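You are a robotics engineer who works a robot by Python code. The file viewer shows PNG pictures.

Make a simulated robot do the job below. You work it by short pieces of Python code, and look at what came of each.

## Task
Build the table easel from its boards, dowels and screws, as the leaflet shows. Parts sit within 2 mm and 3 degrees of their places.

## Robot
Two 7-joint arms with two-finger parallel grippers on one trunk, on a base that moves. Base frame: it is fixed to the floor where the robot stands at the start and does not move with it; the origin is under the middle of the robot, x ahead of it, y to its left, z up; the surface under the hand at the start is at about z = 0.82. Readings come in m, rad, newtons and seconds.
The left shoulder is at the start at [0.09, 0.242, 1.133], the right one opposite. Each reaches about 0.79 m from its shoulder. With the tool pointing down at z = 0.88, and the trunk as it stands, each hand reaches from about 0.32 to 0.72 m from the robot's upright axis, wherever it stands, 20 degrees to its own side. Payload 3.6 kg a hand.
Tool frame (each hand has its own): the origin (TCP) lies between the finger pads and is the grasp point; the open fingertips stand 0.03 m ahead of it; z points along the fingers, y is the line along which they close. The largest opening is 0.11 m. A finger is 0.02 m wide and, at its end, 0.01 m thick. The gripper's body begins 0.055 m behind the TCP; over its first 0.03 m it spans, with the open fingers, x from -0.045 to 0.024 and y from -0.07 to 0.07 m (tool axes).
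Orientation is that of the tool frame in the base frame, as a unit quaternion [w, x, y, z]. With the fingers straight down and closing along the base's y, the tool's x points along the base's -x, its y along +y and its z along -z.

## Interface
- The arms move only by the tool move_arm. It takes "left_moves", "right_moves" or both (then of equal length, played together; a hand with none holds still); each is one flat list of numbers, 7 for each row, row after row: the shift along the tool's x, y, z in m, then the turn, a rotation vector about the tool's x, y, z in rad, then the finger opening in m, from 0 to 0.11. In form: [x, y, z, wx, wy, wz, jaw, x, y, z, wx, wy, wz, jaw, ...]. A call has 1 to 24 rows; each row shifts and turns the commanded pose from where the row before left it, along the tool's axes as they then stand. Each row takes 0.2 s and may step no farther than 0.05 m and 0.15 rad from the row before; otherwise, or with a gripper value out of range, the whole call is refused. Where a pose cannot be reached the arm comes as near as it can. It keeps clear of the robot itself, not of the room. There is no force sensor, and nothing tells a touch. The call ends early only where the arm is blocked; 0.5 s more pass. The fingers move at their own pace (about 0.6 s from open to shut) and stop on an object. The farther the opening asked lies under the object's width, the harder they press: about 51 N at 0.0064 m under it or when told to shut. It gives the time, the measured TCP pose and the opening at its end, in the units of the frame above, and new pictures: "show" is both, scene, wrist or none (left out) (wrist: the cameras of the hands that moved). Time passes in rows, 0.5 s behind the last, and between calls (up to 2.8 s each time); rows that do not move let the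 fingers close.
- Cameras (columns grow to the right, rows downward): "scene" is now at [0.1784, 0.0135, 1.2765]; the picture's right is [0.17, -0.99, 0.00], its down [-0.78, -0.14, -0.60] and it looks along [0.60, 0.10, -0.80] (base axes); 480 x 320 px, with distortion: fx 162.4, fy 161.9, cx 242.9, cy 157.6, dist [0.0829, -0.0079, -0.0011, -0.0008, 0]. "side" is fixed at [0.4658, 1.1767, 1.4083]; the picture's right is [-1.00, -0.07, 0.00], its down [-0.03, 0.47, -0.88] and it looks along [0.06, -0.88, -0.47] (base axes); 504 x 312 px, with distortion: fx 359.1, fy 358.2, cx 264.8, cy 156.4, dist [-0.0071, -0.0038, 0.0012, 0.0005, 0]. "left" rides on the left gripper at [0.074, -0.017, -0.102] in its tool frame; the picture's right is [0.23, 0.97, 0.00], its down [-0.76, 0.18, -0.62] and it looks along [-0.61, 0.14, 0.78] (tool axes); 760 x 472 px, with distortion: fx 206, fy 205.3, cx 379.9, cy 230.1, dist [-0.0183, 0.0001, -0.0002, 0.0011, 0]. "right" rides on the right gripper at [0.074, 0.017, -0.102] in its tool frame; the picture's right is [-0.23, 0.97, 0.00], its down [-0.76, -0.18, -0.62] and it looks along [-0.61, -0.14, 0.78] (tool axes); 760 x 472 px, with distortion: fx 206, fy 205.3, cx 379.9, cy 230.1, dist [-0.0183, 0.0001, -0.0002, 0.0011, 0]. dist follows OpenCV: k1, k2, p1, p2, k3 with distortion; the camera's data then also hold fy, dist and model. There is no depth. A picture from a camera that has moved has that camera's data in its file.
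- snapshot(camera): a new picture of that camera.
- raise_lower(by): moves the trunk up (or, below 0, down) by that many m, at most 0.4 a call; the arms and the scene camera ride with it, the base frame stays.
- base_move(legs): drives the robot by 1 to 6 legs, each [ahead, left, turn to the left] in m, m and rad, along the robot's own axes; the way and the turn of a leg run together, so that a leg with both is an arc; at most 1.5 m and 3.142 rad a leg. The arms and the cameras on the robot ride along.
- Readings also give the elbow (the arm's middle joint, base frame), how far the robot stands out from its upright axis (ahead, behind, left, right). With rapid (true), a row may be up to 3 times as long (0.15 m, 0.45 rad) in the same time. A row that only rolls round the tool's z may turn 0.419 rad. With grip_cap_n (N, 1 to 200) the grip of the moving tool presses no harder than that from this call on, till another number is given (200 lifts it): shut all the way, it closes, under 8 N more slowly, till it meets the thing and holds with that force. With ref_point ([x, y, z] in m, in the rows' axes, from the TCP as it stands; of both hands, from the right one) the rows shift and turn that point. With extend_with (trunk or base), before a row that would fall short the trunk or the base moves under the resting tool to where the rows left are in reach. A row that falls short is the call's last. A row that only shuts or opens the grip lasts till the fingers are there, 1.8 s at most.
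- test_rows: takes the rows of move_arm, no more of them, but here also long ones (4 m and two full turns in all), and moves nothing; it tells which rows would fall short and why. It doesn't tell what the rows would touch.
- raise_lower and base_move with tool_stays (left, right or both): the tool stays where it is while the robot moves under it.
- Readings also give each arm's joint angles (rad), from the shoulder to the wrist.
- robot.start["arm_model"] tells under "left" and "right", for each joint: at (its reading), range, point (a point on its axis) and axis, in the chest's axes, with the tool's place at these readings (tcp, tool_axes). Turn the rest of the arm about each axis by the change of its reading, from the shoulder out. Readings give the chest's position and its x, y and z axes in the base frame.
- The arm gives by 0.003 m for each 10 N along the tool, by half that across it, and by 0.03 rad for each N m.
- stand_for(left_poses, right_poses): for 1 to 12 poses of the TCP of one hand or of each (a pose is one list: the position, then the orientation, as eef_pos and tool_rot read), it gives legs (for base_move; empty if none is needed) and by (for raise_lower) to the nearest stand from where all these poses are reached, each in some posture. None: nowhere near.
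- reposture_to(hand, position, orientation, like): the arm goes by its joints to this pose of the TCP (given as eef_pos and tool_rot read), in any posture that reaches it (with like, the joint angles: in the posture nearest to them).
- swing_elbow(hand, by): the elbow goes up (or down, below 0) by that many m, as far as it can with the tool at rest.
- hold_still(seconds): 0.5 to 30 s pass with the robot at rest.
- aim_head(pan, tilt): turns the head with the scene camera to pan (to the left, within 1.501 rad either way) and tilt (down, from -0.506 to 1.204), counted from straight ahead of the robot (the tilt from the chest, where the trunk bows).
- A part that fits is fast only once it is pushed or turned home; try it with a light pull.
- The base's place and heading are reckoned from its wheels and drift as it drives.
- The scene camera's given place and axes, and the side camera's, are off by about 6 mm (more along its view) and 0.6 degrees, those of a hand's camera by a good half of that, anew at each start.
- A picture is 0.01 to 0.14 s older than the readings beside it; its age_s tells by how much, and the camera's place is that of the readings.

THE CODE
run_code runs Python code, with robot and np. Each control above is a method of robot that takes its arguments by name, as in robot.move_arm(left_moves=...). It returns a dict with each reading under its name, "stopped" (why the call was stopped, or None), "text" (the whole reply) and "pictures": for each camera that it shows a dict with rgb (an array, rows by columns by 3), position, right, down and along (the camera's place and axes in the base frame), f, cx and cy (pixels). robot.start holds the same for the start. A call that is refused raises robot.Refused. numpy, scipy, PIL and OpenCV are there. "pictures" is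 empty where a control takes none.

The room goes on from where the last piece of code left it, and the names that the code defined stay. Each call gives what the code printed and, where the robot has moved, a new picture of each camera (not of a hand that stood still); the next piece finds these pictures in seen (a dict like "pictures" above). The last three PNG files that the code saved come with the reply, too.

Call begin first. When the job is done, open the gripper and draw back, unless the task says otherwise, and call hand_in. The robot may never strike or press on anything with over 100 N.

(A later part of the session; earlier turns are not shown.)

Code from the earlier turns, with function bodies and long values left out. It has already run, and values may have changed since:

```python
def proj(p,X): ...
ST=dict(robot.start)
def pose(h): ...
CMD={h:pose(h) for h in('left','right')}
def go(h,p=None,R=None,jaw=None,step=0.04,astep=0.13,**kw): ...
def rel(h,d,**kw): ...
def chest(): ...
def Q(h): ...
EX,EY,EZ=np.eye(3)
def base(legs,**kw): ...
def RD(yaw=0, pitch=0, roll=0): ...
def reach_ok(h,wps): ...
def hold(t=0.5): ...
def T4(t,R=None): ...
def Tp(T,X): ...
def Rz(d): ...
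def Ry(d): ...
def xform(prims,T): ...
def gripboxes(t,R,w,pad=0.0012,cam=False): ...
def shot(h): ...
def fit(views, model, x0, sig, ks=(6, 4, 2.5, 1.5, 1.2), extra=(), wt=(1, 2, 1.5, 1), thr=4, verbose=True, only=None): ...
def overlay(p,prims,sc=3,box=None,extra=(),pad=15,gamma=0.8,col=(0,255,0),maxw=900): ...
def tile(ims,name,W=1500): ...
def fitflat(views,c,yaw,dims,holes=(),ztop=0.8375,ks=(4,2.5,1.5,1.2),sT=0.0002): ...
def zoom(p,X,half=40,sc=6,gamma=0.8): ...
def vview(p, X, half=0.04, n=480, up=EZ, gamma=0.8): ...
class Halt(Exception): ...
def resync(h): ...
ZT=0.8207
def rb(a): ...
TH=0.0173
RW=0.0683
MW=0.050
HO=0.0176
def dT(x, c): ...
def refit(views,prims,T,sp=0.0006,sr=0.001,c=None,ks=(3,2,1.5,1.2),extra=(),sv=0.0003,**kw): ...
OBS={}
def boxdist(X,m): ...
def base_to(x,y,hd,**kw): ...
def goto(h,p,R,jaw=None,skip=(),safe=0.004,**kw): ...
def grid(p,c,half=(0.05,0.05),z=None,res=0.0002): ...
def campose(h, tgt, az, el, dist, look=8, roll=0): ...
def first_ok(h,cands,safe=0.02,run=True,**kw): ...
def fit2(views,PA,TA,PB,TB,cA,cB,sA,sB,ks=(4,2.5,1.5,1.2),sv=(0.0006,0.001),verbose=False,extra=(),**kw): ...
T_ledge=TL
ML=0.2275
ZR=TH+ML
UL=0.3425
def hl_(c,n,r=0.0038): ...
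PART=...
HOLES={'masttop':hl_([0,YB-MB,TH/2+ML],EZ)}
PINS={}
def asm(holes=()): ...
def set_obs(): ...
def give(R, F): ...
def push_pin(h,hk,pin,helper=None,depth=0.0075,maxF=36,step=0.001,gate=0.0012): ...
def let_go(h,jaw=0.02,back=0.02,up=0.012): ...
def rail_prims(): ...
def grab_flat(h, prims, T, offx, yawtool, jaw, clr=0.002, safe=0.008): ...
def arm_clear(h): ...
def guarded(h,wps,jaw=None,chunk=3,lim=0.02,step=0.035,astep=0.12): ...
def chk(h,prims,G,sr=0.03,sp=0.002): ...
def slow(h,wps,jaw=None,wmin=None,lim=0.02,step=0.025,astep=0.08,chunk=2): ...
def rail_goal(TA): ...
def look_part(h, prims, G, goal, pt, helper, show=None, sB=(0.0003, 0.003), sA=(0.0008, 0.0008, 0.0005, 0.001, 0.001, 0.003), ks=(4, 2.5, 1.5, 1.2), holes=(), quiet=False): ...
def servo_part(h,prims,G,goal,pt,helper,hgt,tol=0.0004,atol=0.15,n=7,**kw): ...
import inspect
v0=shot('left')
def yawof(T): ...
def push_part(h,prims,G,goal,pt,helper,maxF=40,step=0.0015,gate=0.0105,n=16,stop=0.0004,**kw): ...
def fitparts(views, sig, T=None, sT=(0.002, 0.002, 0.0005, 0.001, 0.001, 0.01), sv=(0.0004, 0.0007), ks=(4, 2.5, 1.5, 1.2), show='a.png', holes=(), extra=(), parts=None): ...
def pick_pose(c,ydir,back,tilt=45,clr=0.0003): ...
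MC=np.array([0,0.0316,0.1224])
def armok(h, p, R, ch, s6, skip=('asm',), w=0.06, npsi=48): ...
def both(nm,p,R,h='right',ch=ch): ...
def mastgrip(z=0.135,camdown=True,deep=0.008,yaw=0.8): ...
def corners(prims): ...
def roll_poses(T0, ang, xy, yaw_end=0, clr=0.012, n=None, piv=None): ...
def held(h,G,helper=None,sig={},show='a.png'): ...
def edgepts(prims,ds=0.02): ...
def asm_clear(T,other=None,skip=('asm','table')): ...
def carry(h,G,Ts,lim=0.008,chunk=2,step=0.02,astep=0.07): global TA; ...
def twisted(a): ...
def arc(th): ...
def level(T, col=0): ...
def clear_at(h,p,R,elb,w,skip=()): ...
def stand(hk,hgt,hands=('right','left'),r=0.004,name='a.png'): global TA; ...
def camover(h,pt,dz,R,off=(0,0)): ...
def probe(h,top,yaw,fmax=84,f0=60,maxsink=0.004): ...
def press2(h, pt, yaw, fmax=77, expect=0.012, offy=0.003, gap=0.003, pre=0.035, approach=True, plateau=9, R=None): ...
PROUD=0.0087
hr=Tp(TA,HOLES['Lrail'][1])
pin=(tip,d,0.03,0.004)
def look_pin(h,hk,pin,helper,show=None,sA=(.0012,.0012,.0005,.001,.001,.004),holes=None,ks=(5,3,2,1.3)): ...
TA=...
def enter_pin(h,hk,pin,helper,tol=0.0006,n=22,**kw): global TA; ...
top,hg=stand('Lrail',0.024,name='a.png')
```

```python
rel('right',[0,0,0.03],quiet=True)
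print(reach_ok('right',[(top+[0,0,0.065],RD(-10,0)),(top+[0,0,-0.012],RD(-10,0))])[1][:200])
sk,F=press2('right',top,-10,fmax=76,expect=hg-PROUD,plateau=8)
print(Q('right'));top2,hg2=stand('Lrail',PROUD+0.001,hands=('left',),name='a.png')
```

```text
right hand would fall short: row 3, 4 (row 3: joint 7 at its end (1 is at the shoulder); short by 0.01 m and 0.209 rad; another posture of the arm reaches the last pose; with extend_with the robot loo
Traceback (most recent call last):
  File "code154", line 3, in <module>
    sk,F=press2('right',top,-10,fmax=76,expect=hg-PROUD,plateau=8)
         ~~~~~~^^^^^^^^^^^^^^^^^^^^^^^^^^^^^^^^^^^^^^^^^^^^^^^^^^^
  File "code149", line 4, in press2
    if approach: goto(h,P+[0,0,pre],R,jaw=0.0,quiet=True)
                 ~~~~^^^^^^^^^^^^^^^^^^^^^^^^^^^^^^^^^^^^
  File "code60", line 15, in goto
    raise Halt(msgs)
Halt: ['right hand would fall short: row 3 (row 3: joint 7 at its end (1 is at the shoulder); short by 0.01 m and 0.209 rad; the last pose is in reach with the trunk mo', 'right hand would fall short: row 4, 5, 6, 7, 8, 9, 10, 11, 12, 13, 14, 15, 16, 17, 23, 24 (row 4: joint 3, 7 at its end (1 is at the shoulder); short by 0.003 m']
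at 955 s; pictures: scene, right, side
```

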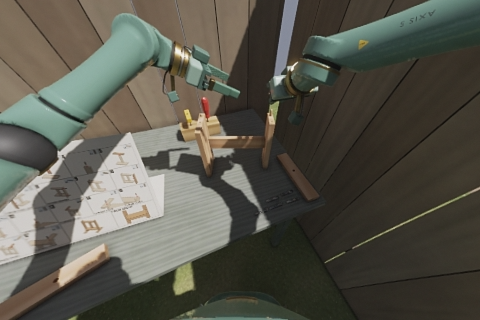

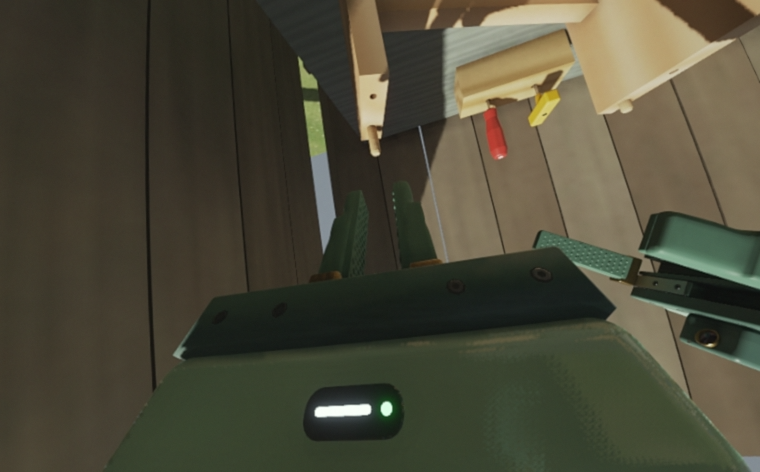

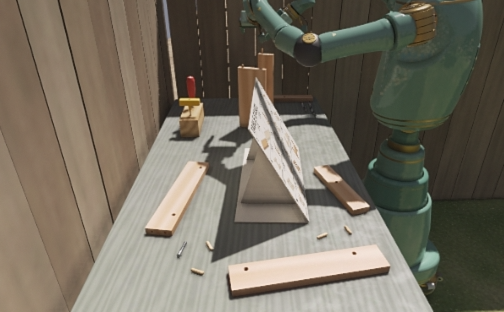

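```python
pc,Rc=campose('left',hr,-85,22,0.36,look=6);goto('left',pc,Rc,safe=0.01,quiet=True)
base_to(0.045,-0.165,-8,tool_stays='both');print(Q('right'),Q('left'))
V=[shot('left'),shot('right')];TA=level(fitparts(V,{},sT=(.004,.004,.0003,.0005,.0005,.01),ks=(6,4,2.5,1.5),show=None,holes=['pLrail']));set_obs()
top,hg=stand('Lrail',0.023,name='a.png');print(top,hg)
sk,F=press2('right',top,-70,fmax=76,expect=hg-PROUD,plateau=8)
print(Q('right'));top2,hg2=stand('Lrail',PROUD+0.001,hands=('left',),name='a.png')
```

```text
base [0.0467, -0.1711, -0.145] None {}
[ 2.351  0.672 -2.321  2.053 -2.349  0.956 -1.904] [ 1.367  0.564 -0.956  1.573  2.114 -1.22  -0.161]
 fit: pts [(126, 130), (221, 238)] med px 0.23
  frame [ 0.9  0.8 -0.4] [-0.02  0.02  0.16] sd [0.3 0.4 0.2]
 fit: pts [(184, 218), (106, 110)] med px 0.19
  frame [ 0.   0.1 -0.4] [-0.01  0.01 -0.02] sd [0.3 0.4 0.2]
 fit: pts [(38, 38), (38, 38)] med px 0.29
  stand [-0.4533  0.1761 22.4651 -0.3475  0.0267] [0.155  0.195  0.1652 0.2622 0.3513]
[ 0.5975 -0.4204  1.088 ] 0.022465085602944183
  press fmax [(-1.8, 2), (-1.2, 4), (-0.2, 11), (-0.2, 21), (0.3, 29), (2.7, 31), (3.7, 38), (6.7, 38), (6.7, 48), (7.2, 56), (8.1, 57), (9.0, 59), (9.6, 61), (10.0, 64), (11.0, 65), (11.0, 69), (12.0, 70), (12.2, 74), (13.2, 75), (13.8, 77)]
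NOTE {'stopped in row 2 (right hand)': 'the arm was blocked; the commanded pose is now the measured one'}
STOPPED: stopped in row 2 (right hand): the arm was blocked; the commanded pose is now the measured one
right err [ 2.7101 -0.2261 -0.0372] [ 0.4692 -1.7276  0.2037]
[ 2.054  0.377 -2.121  1.197 -1.559  1.592 -1.869]
 fit: pts [(94, 110)] med px 0.32
  frame [ 2.8 -1.   0.2] [-0.    0.01  0.19] sd [0.3 0.6 0.2]
 fit: pts [(35, 38)] med px 0.28
  stand [-0.0049 -0.0941  7.9528  0.0062 -0.2794] [0.4859 0.2244 0.3475 0.6726 0.356 ]
at 975 s; pictures: scene, right, left, side, a.png
```

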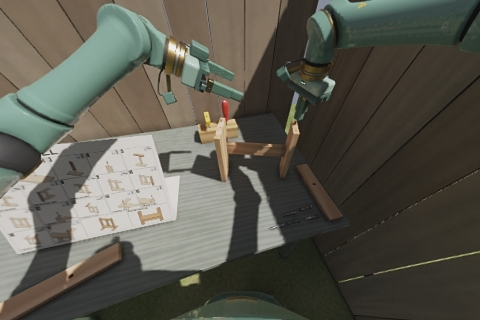

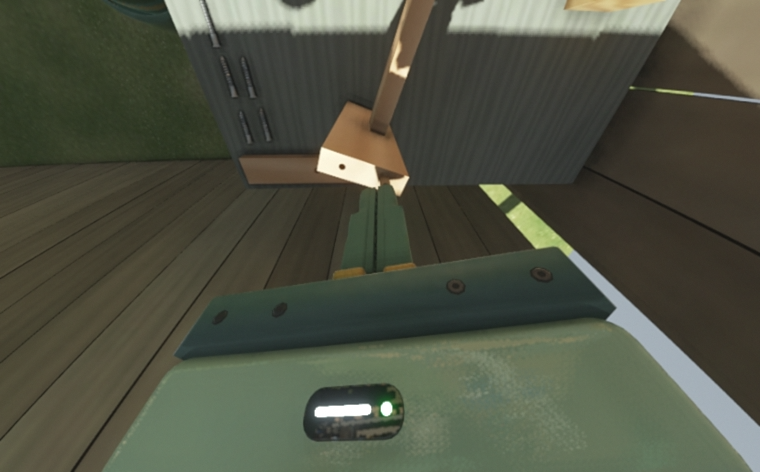

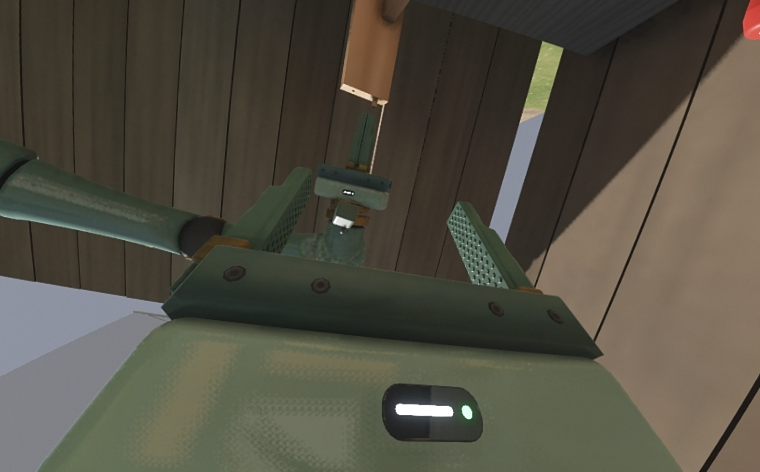

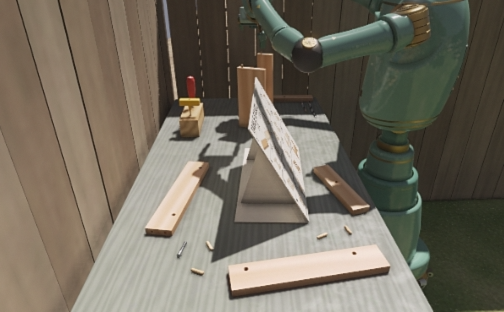

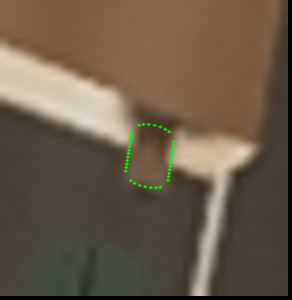

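```python
rel('right',[0,0,0.03],quiet=True)
goto('right',[0.47,-0.40,1.15],RD(-10,50),safe=0.01,quiet=True,jaw=0.1)
pc,Rc=campose('left',hr,-92,16,0.40,look=10);goto('left',pc,Rc,safe=0.01,quiet=True)
V=[shot('left'),shot('right')]
T3=fitparts(V,{'ledge':[.0003]*3+[.002,.002,.01],'rail':[.0005]*3+[.002,.002,.01],'mast':[.0003]*3+[.002,.002,.03]},sT=(.004,.004,.0003,.0005,.0005,.02),ks=(6,4,2.5,1.5,1.2),holes=['pLrail','pLledge'])
TA=level(T3);top2,hg2=stand('Lrail',PROUD,name='b.png')
```

```text
fit: pts [(184, 196), (359, 376)] med px 0.23
  frame [-1.4  1.8  0.1] [-0.02  0.    0.09] sd [0.4 0.4 0.2]
   ledge [0.52 0.28 0.28] [ 0.04  0.04 -0.22] sd [0.11 0.21 0.19] [0.09 0.09 0.11]
   rail [ 0.18 -0.86 -0.4 ] [-0.02 -0.07 -0.64] sd [0.21 0.3  0.21] [0.11 0.08 0.16]
   mast [ 0.25  0.11 -0.  ] [0.08 0.12 2.3 ] sd [0.2  0.21 0.3 ] [0.09 0.09 0.23]
 fit: pts [(311, 335), (164, 175)] med px 0.30
  frame [ 0.3 -0.1 -0.2] [-0.    0.   -0.11] sd [0.3 0.3 0.2]
 fit: pts [(35, 38), (38, 38)] med px 0.33
  stand [-0.712  -0.9288  9.3136 -0.2842 -0.4535] [0.214  0.2306 0.209  0.3871 0.4258]
at 979 s; pictures: scene, right, left, side, a.png, b.png
```

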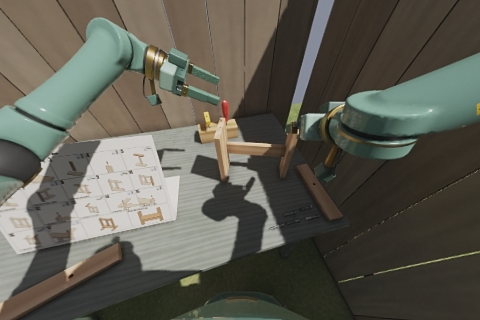

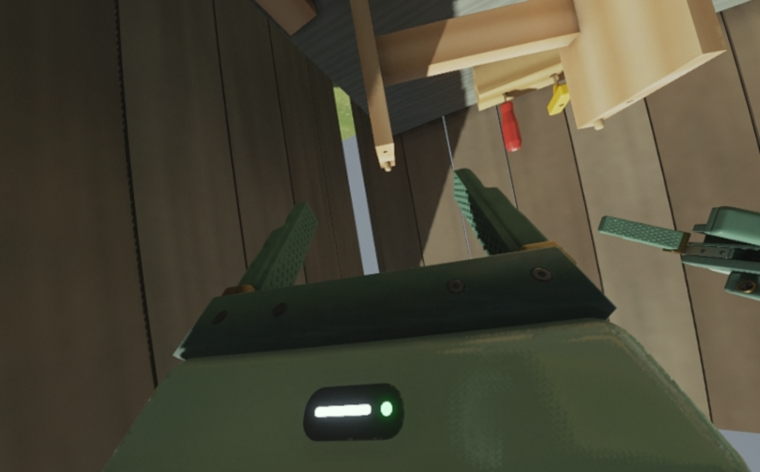

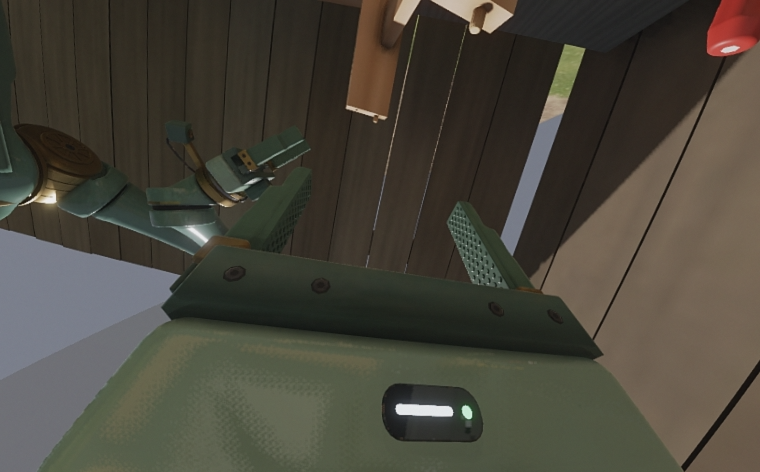

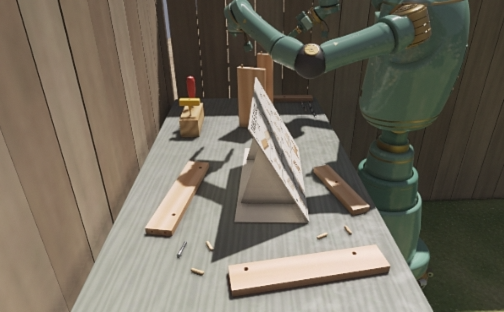

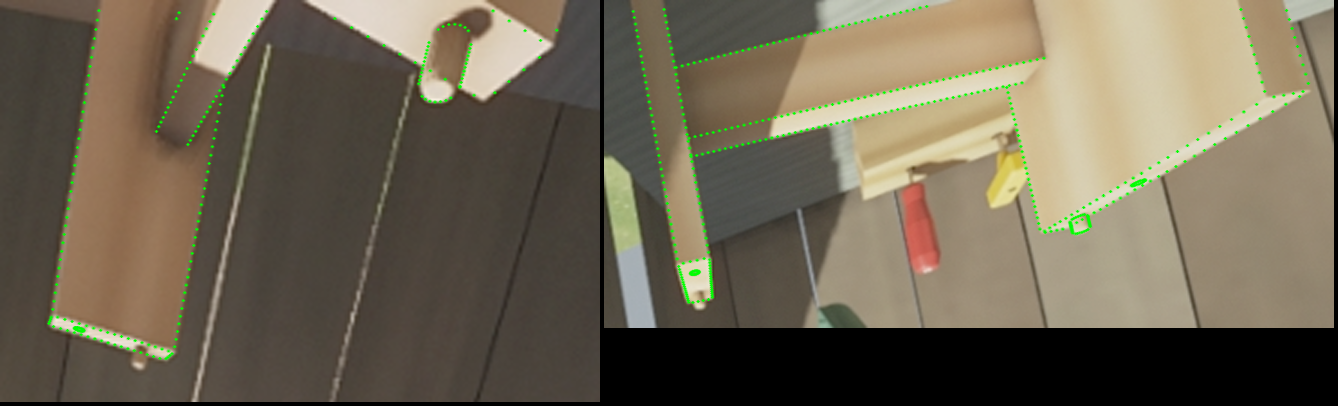

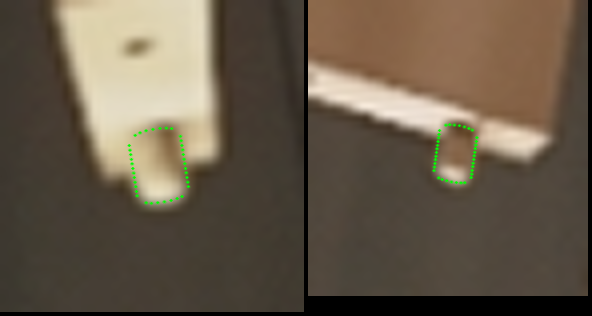

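```python
PART['mast']=[('box',T4(MC,Rz(-0.5)),(MW,TH,ML))];PINS.clear()
goto('right',[0.40,-0.52,1.18],RD(-10,40),safe=0.01,quiet=True)
ims=[]
def gauge(h,hk,az,el=12,dist=0.17,look=0,h0=0.009):
    hw=Tp(TA,HOLES[hk][1]);pc,Rc=campose(h,hw,az,el,dist,look=look);goto(h,pc,Rc,safe=0.008,quiet=True,jaw=0.1);v=shot(h);return gaugev([v],hk,h0)
def gaugev(V,hk,h0,r=0.004):
    hw=Tp(TA,HOLES[hk][1]);near=[m for m in asm() if m[0]=='box' and boxdist(HOLES[hk][1][None],m)[0]<0.002];hs=[HOLES[k] for k in('p'+hk,) if k in HOLES]
    def model(x,iv): return xform(near+hs+[('cyl',HOLES[hk][1],HOLES[hk][1]+HOLES[hk][2]*x[6],r)],dT(x[:6],hw)@TA)
    x=fit(V,model,[0]*6+[h0],[.0015,.0015,.001,.004,.004,.006,.003],ks=(4,2.5,1.5,1.2),verbose=False);print('  gauge',hk,(x*1000).round(2),(fit.sd[6]*1000).round(2))
    u=proj(V[0],hw);return overlay(V[0],model(x,0),sc=9,box=tuple(int(a) for a in np.r_[np.clip(u-35,0,None),u+35]),gamma=0.7)
ims.append(gauge('left','Lledge',-80,dist=0.19));ims.append(gauge('left','Lrail',-80,dist=0.19));tile(ims,'a.png')
```

```text
gauge Lledge [ 0.05  1.   -0.58 -4.11  0.49  0.06  9.83] 0.15
  near {'asm': (0.006, 'hand', [0.62, -0.28, 1.15])}
Traceback (most recent call last):
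  File "code157", line 11, in <module>
    ims.append(gauge('left','Lledge',-80,dist=0.19));ims.append(gauge('left','Lrail',-80,dist=0.19));tile(ims,'a.png')
                                                                ~~~~~^^^^^^^^^^^^^^^^^^^^^^^^^^^^^^
  File "code157", line 5, in gauge
    hw=Tp(TA,HOLES[hk][1]);pc,Rc=campose(h,hw,az,el,dist,look=look);goto(h,pc,Rc,safe=0.008,quiet=True,jaw=0.1);v=shot(h);return gaugev([v],hk,h0)
                                                                    ~~~~^^^^^^^^^^^^^^^^^^^^^^^^^^^^^^^^^^^^^^^
  File "code60", line 15, in goto
    raise Halt(msgs)
Halt: ['clearance 0.006', 'left hand would fall short: row 11, 12, 13, 14, 15, 16, 17, 18, 19, 20, 21, 22 (row 11: joint 7 at its end (1 is at the shoulder); short by 0.007 m and 0.192 ra']
at 981 s; pictures: scene, right, left, side
```

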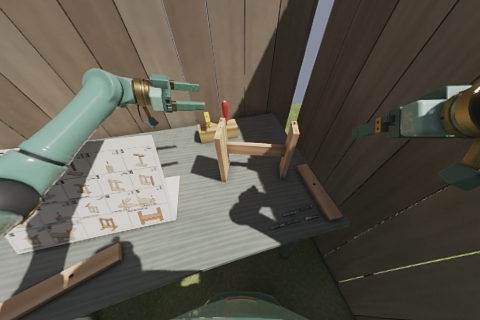

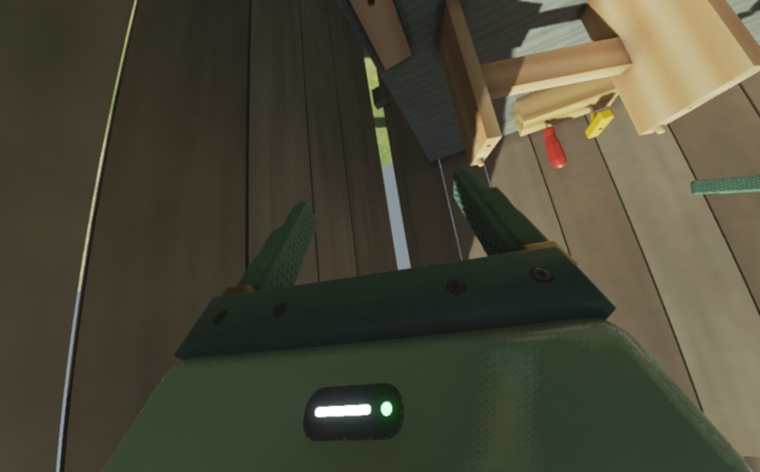

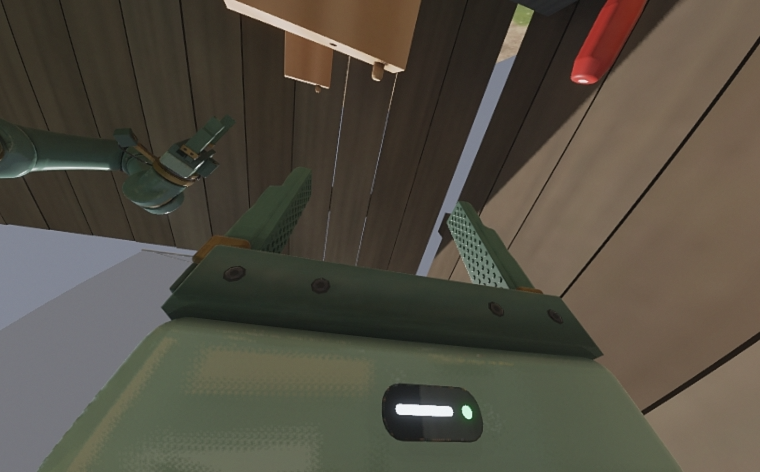

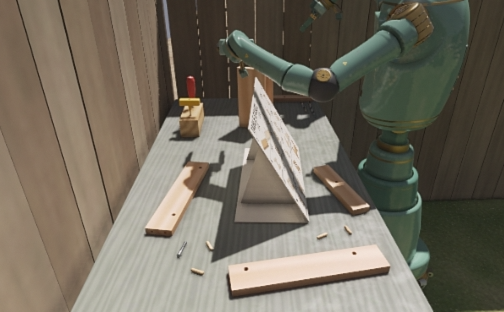

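```python
goto('left',CMD['left'][0]+[0,0,0.04],CMD['left'][1],quiet=True)
ims.append(gauge('left','Lrail',-80,el=20,dist=0.18));
rel('left',[0,0,0.02],quiet=True);ims.append(gauge('left','Lledge',-80,el=20,dist=0.18))
# old picture of the mast's top dowel
Tm=T_ledge@T4(MC,Rz(0.8));topm=Tp(Tm,[0,0,ML/2])
def model(x,iv): return xform([('box',np.eye(4),(MW,TH,ML)),('cyl',np.array([0,0,ML/2]),np.array([0,0,ML/2+x[6]]),0.004)],dT(x[:6],topm)@Tm)
x=fit([v0],model,[0]*6+[0.012],[.0015,.0015,.001,.004,.004,.006,.003],ks=(4,2.5,1.5,1.2),thr=2.5);print(x*1000,fit.sd*1000);u=proj(v0,topm)
ims.append(overlay(v0,model(x,0),sc=9,box=tuple(int(a) for a in np.r_[np.clip(u-35,0,None),u+35]),gamma=0.5));tile(ims,'a.png')
```

```text
gauge Lrail [ 0.97  1.35  0.32 -0.34  5.25  5.4   9.49] 0.15
  gauge Lledge [ 0.18  1.95  0.18 -3.34  1.58  2.29  9.8 ] 0.16
 fit: pts [(84, 84)] med px 0.13
[ 0.1543 -0.1232 -0.2169  0.6128 -0.9256  1.4512 11.3912] [0.8595 0.8859 0.2443 3.365  3.3806 4.8714 0.3198]
at 987 s; pictures: scene, left, side, a.png
```

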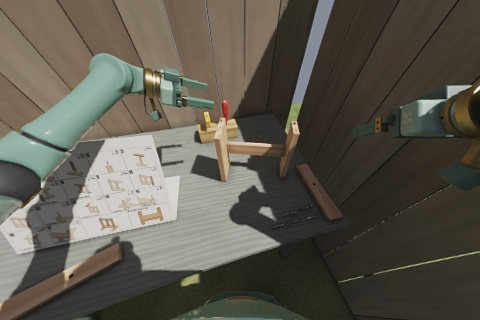

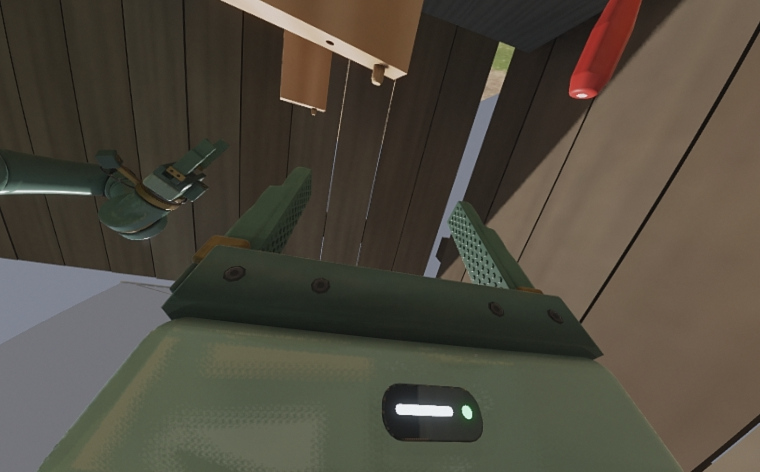

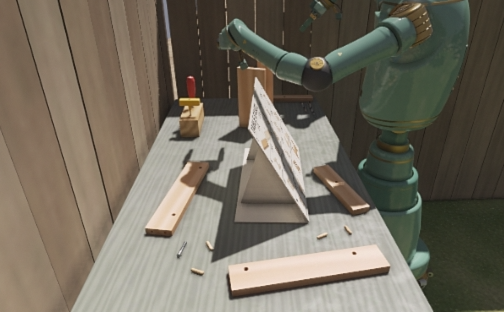

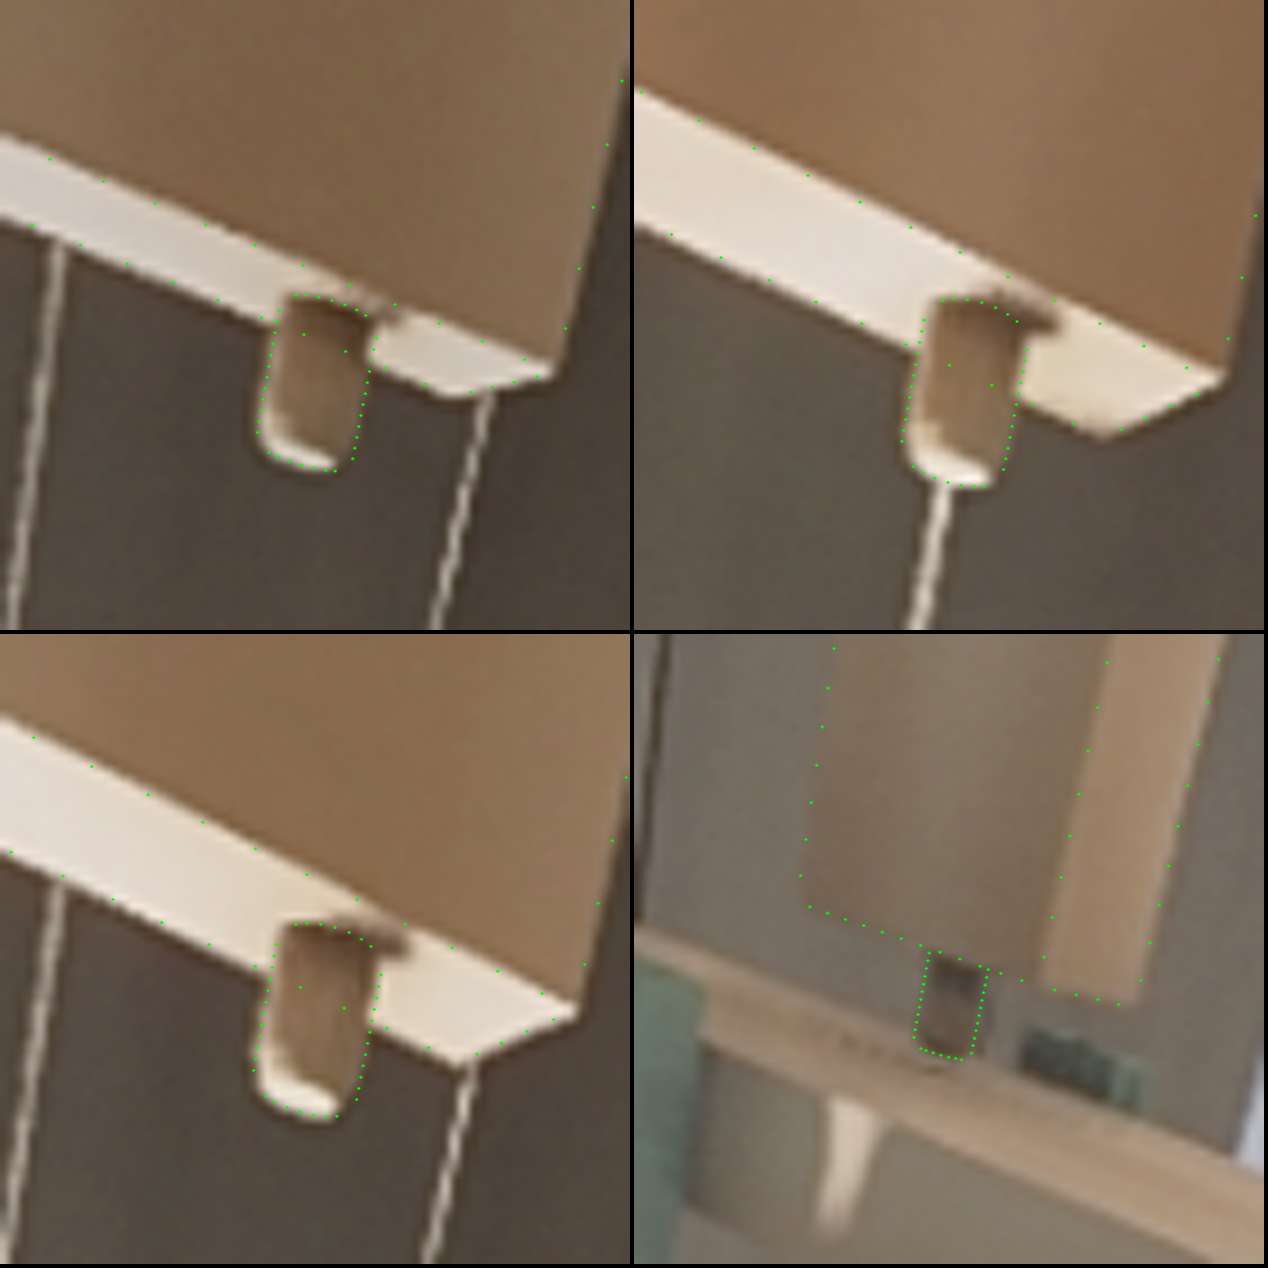

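```python
PROUD=0.0097
for k in('Lledge','Lrail'): PINS[k]=('cyl',HOLES[k][1],HOLES[k][1]+HOLES[k][2]*PROUD,0.004)
set_obs()
def chest_at(bx,by,hd,z=1.14):
    off=np.interp(z,[1.0,1.137,1.256,1.37],[0.11,0.070,0.033,0.0]);pit=np.interp(z,[1.0,1.137,1.256,1.37],[18,11.3,5.4,0]);R=Rz(hd);return np.array([bx,by,z])+R@np.array([off,0,0]),R@Ry(pit)
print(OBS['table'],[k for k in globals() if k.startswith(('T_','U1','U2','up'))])
g=np.array([0.76,0.335,0.853])
for bx,by,hd,z in[(0.07,0.15,-30,1.2),(0.07,0.15,-45,1.2),(0.07,0.15,-45,1.14),(0.06,0.22,-45,1.2),(0.06,0.22,-60,1.2),(0.06,0.22,-60,1.26),(0.05,0.3,-60,1.2),(0.08,0.05,-30,1.2),(0.08,0.05,-45,1.2)]:
    ch=chest_at(bx,by,hd,z);print(bx,by,hd,z,armok('left',g,RD(-90,0),ch,-1,skip=()))
```

```text
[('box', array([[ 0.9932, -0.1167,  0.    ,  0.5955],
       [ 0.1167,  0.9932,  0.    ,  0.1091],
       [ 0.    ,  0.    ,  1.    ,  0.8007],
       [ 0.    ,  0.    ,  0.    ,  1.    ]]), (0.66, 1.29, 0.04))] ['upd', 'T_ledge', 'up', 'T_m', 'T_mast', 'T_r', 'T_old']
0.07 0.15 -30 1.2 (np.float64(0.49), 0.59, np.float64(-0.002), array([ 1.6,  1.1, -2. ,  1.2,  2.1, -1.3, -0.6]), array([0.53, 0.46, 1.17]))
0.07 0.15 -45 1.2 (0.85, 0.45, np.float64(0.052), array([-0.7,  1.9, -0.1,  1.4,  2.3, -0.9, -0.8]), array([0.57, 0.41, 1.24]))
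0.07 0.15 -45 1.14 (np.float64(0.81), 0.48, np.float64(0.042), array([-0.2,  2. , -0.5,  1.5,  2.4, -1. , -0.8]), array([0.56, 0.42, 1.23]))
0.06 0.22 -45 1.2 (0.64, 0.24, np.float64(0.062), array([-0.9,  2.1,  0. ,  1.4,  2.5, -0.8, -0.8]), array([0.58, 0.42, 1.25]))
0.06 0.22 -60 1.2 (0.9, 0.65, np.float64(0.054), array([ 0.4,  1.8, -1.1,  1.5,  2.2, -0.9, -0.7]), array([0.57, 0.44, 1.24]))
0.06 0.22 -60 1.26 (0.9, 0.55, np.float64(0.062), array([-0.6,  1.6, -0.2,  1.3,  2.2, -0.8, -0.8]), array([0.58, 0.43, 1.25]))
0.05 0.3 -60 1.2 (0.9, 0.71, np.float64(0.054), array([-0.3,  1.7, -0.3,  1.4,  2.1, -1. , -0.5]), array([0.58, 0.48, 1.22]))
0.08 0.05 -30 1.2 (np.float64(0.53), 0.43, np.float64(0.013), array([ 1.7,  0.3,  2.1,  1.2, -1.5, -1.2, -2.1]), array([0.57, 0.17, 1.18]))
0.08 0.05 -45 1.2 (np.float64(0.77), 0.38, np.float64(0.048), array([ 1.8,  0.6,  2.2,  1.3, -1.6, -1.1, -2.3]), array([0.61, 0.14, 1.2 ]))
at 987 s; pictures: none, as the robot has not moved
```

```python
goto('left',[0.45,-0.02,1.21],RD(-40,20),safe=0.01)
goto('right',[0.36,-0.45,1.2],RD(-30,10),safe=0.01)
print(ST['left_elbow'],ST['right_elbow'],ST['stands out'])
base_to(0.035,-0.15,-50);base_to(0.035,0.33,-55)
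print(pose('left')[0],ST['left_elbow'],pose('right')[0],ST['right_elbow'],chest()[0])
```

```text
left at [ 0.4503 -0.0185  1.2084] w 0.0997 err mm [ 0.3  1.5 -1.6] deg [-0.11 -0.43 -0.  ]
right at [ 0.3593 -0.4491  1.2003] w 0.0997 err mm [-0.7  0.9  0.3] deg [-0.35  0.72  0.17]
[0.3411, 0.2913, 1.3035] [0.1705, -0.674, 1.3959] [0.427, 0.325, 0.565, 0.552]
base [0.0327, -0.1482, -0.859] None {}
base [0.0296, 0.3318, -0.948] None {}
[0.4185 0.1442 1.209 ] [0.5638, 0.4373, 1.3021] [ 0.0436 -0.0887  1.201 ] [-0.248, -0.1064, 1.398] [0.0494 0.3049 1.257 ]
at 997 s; pictures: scene, right, left, side
```

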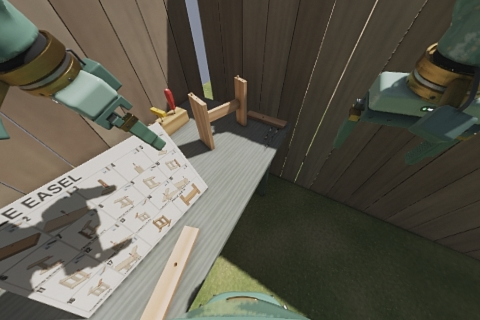

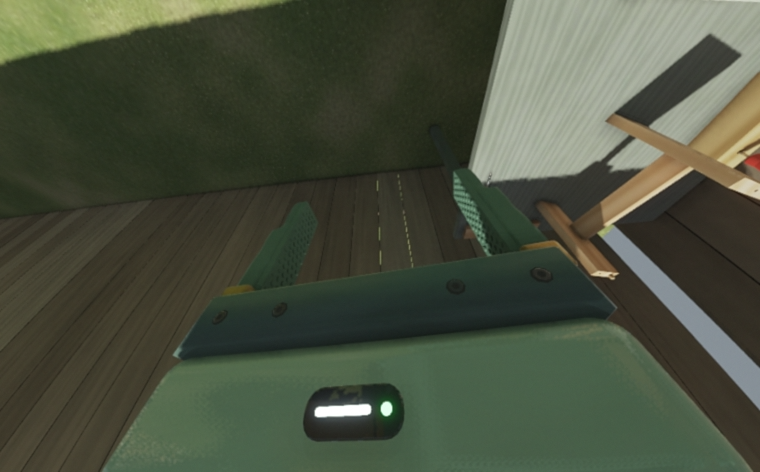

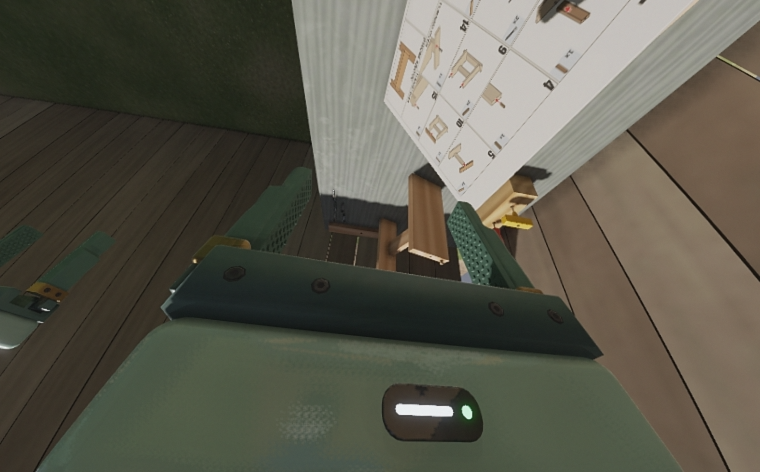

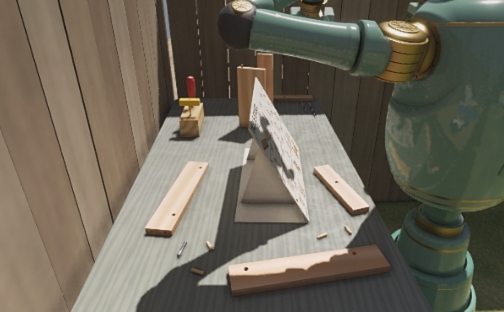

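```python
OBS['fenceB']=[('box',T4([1.1,0.1,1.2],Rz(6.7)),(0.1,3,2))]
w=first_ok('left',[[([0.62,0.25,1.17],RD(-90,10)),([0.72,0.36,1.12],RD(-85,0)),([0.73,0.42,1.0],RD(-85,0))]],safe=0.015,run=False)
slow('left',w,jaw=0.1,lim=0.012,step=0.035,chunk=3)
U=[shot('left')]
tile([grid(U[0],(0.76,0.34),half=(0.12,0.25),z=ZT+TH,res=0.0005)],'a.png');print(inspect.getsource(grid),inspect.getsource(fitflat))
```

```text
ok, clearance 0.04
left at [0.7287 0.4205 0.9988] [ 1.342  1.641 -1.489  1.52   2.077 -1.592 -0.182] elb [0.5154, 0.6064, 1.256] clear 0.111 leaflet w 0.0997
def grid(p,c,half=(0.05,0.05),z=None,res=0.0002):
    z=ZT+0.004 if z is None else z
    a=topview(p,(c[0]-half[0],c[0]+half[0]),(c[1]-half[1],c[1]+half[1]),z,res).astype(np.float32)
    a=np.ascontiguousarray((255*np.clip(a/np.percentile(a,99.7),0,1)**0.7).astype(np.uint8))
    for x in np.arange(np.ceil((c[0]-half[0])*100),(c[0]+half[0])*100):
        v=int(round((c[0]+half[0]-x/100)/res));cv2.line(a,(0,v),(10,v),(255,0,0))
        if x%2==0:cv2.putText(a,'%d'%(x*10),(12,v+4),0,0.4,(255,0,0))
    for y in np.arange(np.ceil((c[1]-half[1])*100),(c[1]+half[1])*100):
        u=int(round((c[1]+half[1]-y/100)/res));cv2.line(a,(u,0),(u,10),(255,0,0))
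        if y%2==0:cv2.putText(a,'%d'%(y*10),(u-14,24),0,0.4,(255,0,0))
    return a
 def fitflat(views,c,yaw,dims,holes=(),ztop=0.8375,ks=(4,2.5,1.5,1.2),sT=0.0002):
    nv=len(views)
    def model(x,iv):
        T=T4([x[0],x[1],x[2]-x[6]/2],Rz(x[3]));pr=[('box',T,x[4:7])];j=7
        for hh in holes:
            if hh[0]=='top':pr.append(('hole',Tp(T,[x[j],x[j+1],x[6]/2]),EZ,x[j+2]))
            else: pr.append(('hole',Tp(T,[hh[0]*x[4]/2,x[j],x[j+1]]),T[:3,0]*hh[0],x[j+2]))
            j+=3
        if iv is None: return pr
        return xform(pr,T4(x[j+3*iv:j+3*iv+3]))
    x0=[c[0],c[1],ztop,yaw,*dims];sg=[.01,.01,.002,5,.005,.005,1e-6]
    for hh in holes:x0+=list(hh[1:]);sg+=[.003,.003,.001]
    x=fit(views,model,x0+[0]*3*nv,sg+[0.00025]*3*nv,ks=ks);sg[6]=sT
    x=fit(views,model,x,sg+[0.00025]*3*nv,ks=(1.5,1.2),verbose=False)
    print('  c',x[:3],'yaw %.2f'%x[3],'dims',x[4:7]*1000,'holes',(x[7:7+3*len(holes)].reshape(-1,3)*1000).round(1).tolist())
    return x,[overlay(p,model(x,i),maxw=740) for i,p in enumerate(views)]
at 1004 s; pictures: scene, left, side, a.png
```

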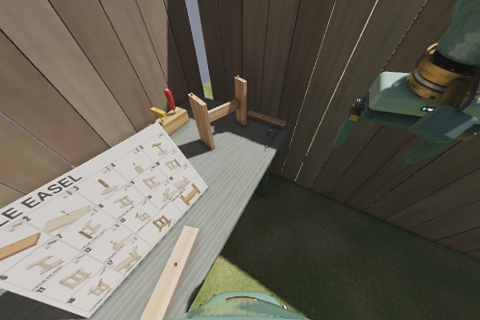

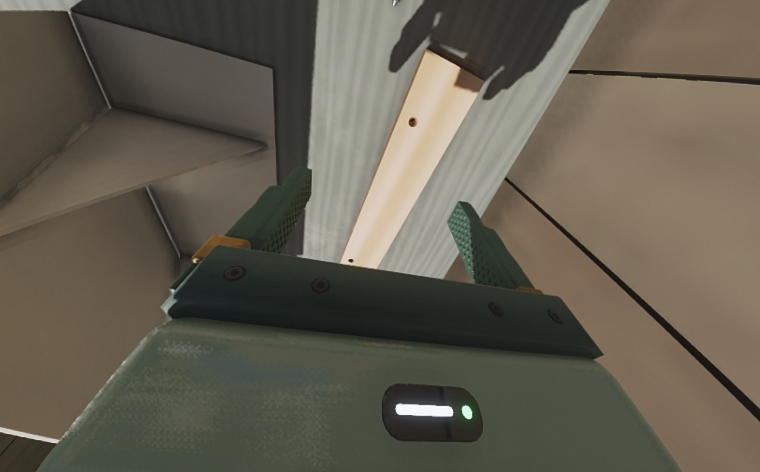

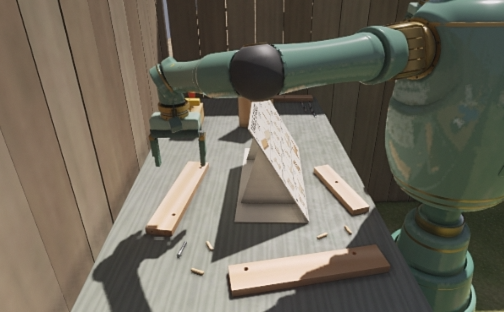

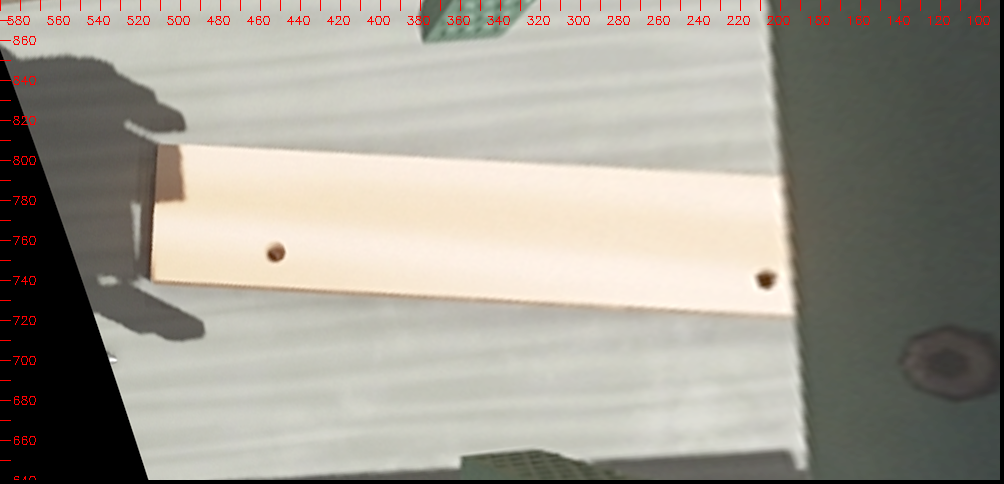

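```python
slow('left',[([0.755,0.51,0.93],RD(-92,15))],lim=0.012,step=0.035,chunk=3);U.append(shot('left'))
slow('left',[([0.745,0.30,0.98],RD(-92,0))],lim=0.012,step=0.035,chunk=3);U.append(shot('left'))
x,ims=fitflat(U,(0.765,0.342),87,(UL,RW,TH),holes=[('top',0.11,0.0175,0.005),('top',-0.135,0.0175,0.005),(1,0.0175,0,0.004),(1,-0.0175,0,0.0025)],ks=(6,4,2.5,1.5,1.2),sT=0.001)
T_u2=T4([x[0],x[1],x[2]-x[6]/2],Rz(x[3]));xu2=x
tile(ims+[vview(U[1],Tp(T_u2,[UL/2,0,0]),half=(0.045,0.025),n=600,gamma=0.5)],'a.png')
```

```text
left at [0.7561 0.5065 0.9294] [ 1.279  1.684 -1.768  1.173  2.482 -1.168 -1.084] elb [0.5078, 0.6179, 1.2483] clear 0.133 leaflet w 0.0997
left at [0.7448 0.2985 0.9828] [ 1.415  1.309 -1.501  1.318  2.053 -1.658 -0.148] elb [0.5612, 0.517, 1.2281] clear 0.086 leaflet w 0.0997
 fit: pts [(198, 205), (171, 172), (131, 132)] med px 0.09
  c [0.7649 0.3417 0.837 ] yaw 86.85 dims [343.3062  68.7558  17.5753] holes [[110.1, 17.1, 5.0], [-135.3, 17.2, 4.6], [19.1, 8.9, 0.0], [-14.3, 9.0, 0.0]]
at 1009 s; pictures: scene, left, side, a.png
```

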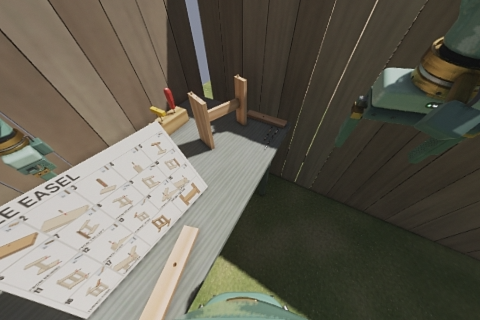

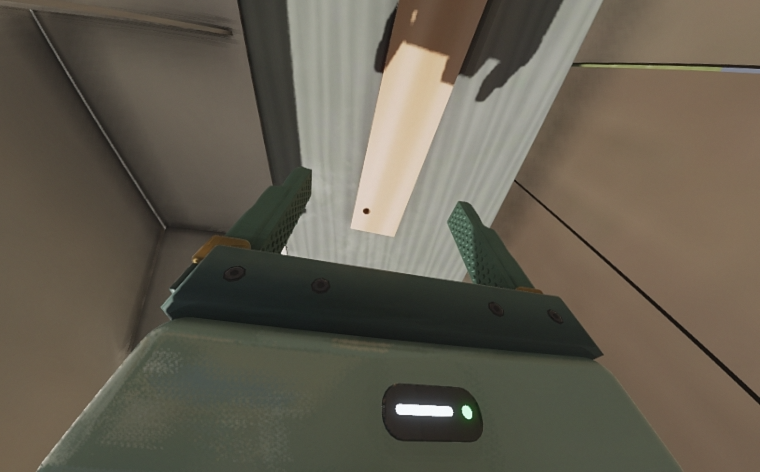

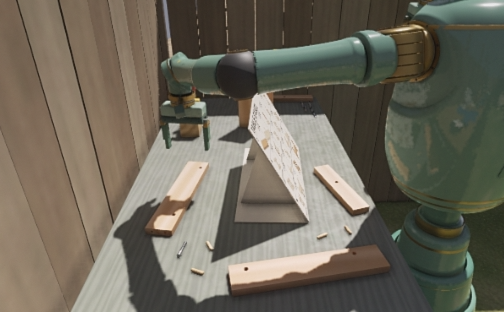

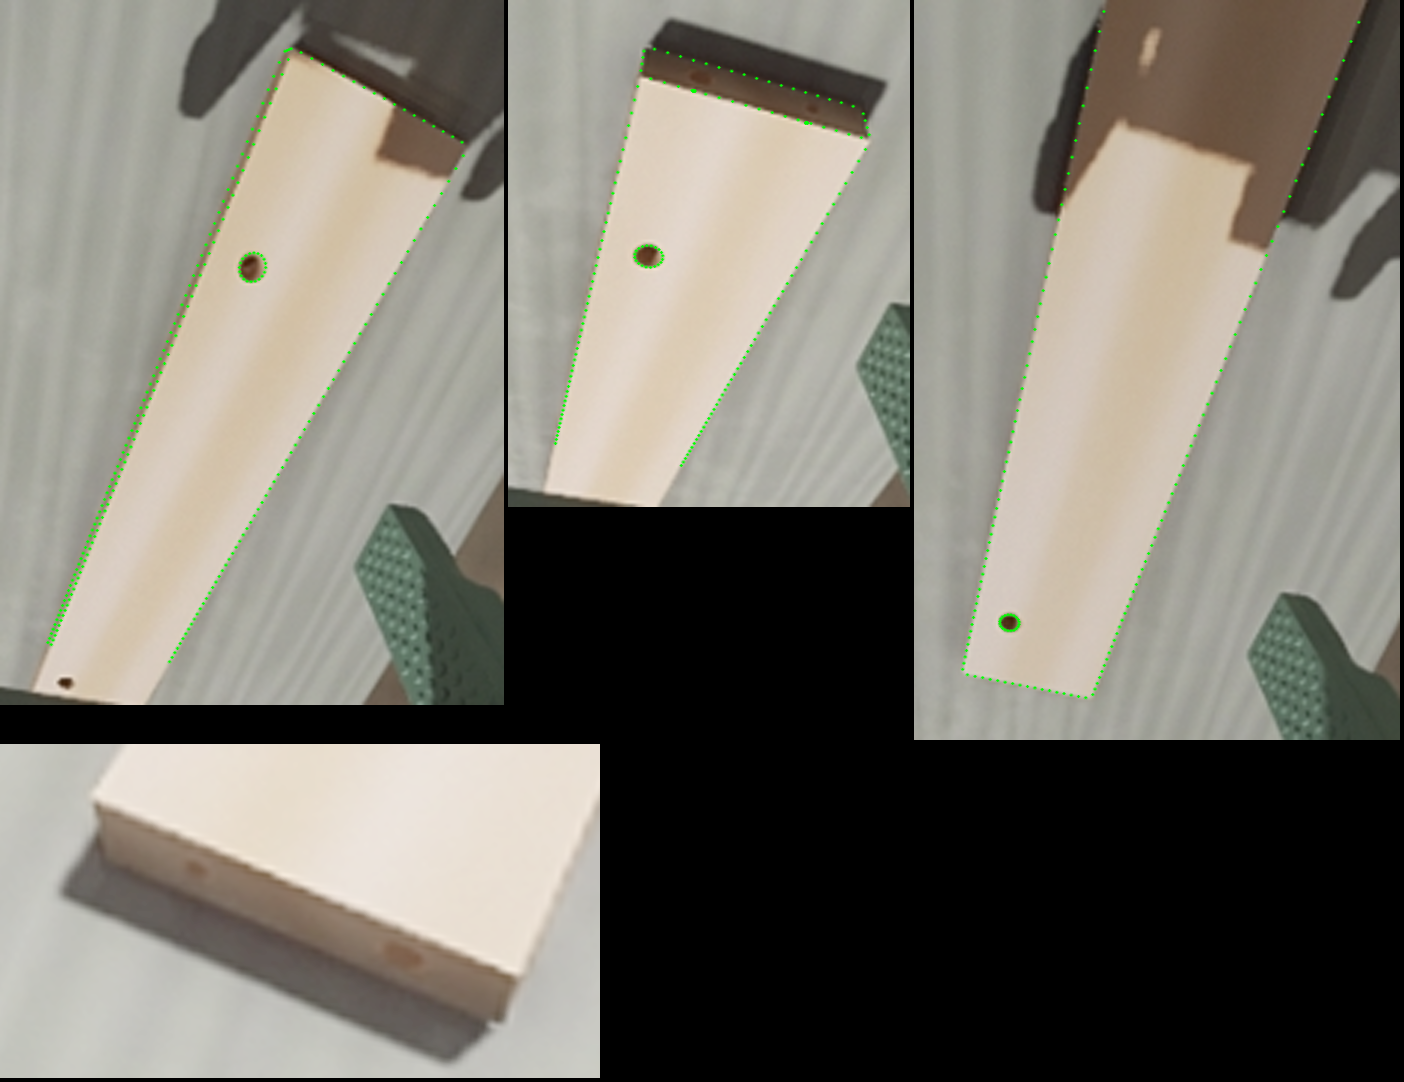

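```python
UL=0.3428;UXL=0.110;UXR=UXL-ZR
def upr_prims(sg=1): # x toward the bottom, z outward; sg: side (+y) of the screw holes
    return [('box',np.eye(4),(UL,RW,TH))]+[hl_([x,sg*HO,TH/2],EZ,0.0048) for x in(UXL,UXR)]+[hl_([x,-sg*HO,-TH/2],-EZ) for x in(UXL,UXR)]
T_u2[2,3]=ZT+TH/2
T_u2=refit(U[1:],upr_prims(),T_u2,sp=[0.002,0.002,0.0003],sr=[3e-4,3e-4,0.01]);print(refit.x*1000)
slow('left',[([0.764,0.33,0.90],RD(-93,0))],jaw=0.092,lim=0.012,step=0.035,chunk=3)
G_u=grab_flat('left',upr_prims(),T_u2,0.012,-93,0.092);print(G_u,arm_clear('left'))
rel('left',[0,0,0.01],step=0.004,check=False);hold(1.0)
a1=chk('left',upr_prims(),G_u)
base([[0.0,0.0,0.02]]);resync('left');resync('right');a2=chk('left',upr_prims(),G_u);tile([a1,a2],'a.png')
```

```text
fit: pts [(132, 132), (132, 132)] med px 0.09
[-0.3176  0.6108 -0.069  -0.0316  0.0044  0.2013  0.5791  0.1008 -0.167  -0.5863 -0.0871  0.098 ]
left at [0.7651 0.3299 0.9   ] [ 1.262  1.246 -1.567  1.112  2.018 -1.389 -0.426] elb [0.5584, 0.5017, 1.2037] clear 0.053 leaflet w 0.0916
left fine err [-0.1  0.3  0.6] 0.19 deg iters 0
 fit: pts [(44, 44)] med px 0.12
  width 0.0675 moved [-0.216   0.0095 -0.4206 -0.038   0.0108  0.82  ]
[[ 1.      0.0012  0.0035  0.0127]
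 [ 0.0012 -1.      0.0017  0.0004]
 [ 0.0035 -0.0017 -1.      0.0241]
 [ 0.      0.      0.      1.    ]] (0.02742747500818833, 'leaflet')
left at [0.7635 0.3293 0.8623] w 0.0675 err mm [-0.4 -1.  -0.4] deg [ 0.16 -0.    0.14]
   t 1015.0 w 0.0675 slip mm [ 0. -0. -0.] deg [-0.01 -0.2   0.05]
base [0.0296, 0.33, -0.928] None {}
   t 1015.9 w 0.0675 slip mm [ 0. -0. -0.] deg [-0.01 -0.19  0.05]
at 1016 s; pictures: scene, right, left, side, a.png
```

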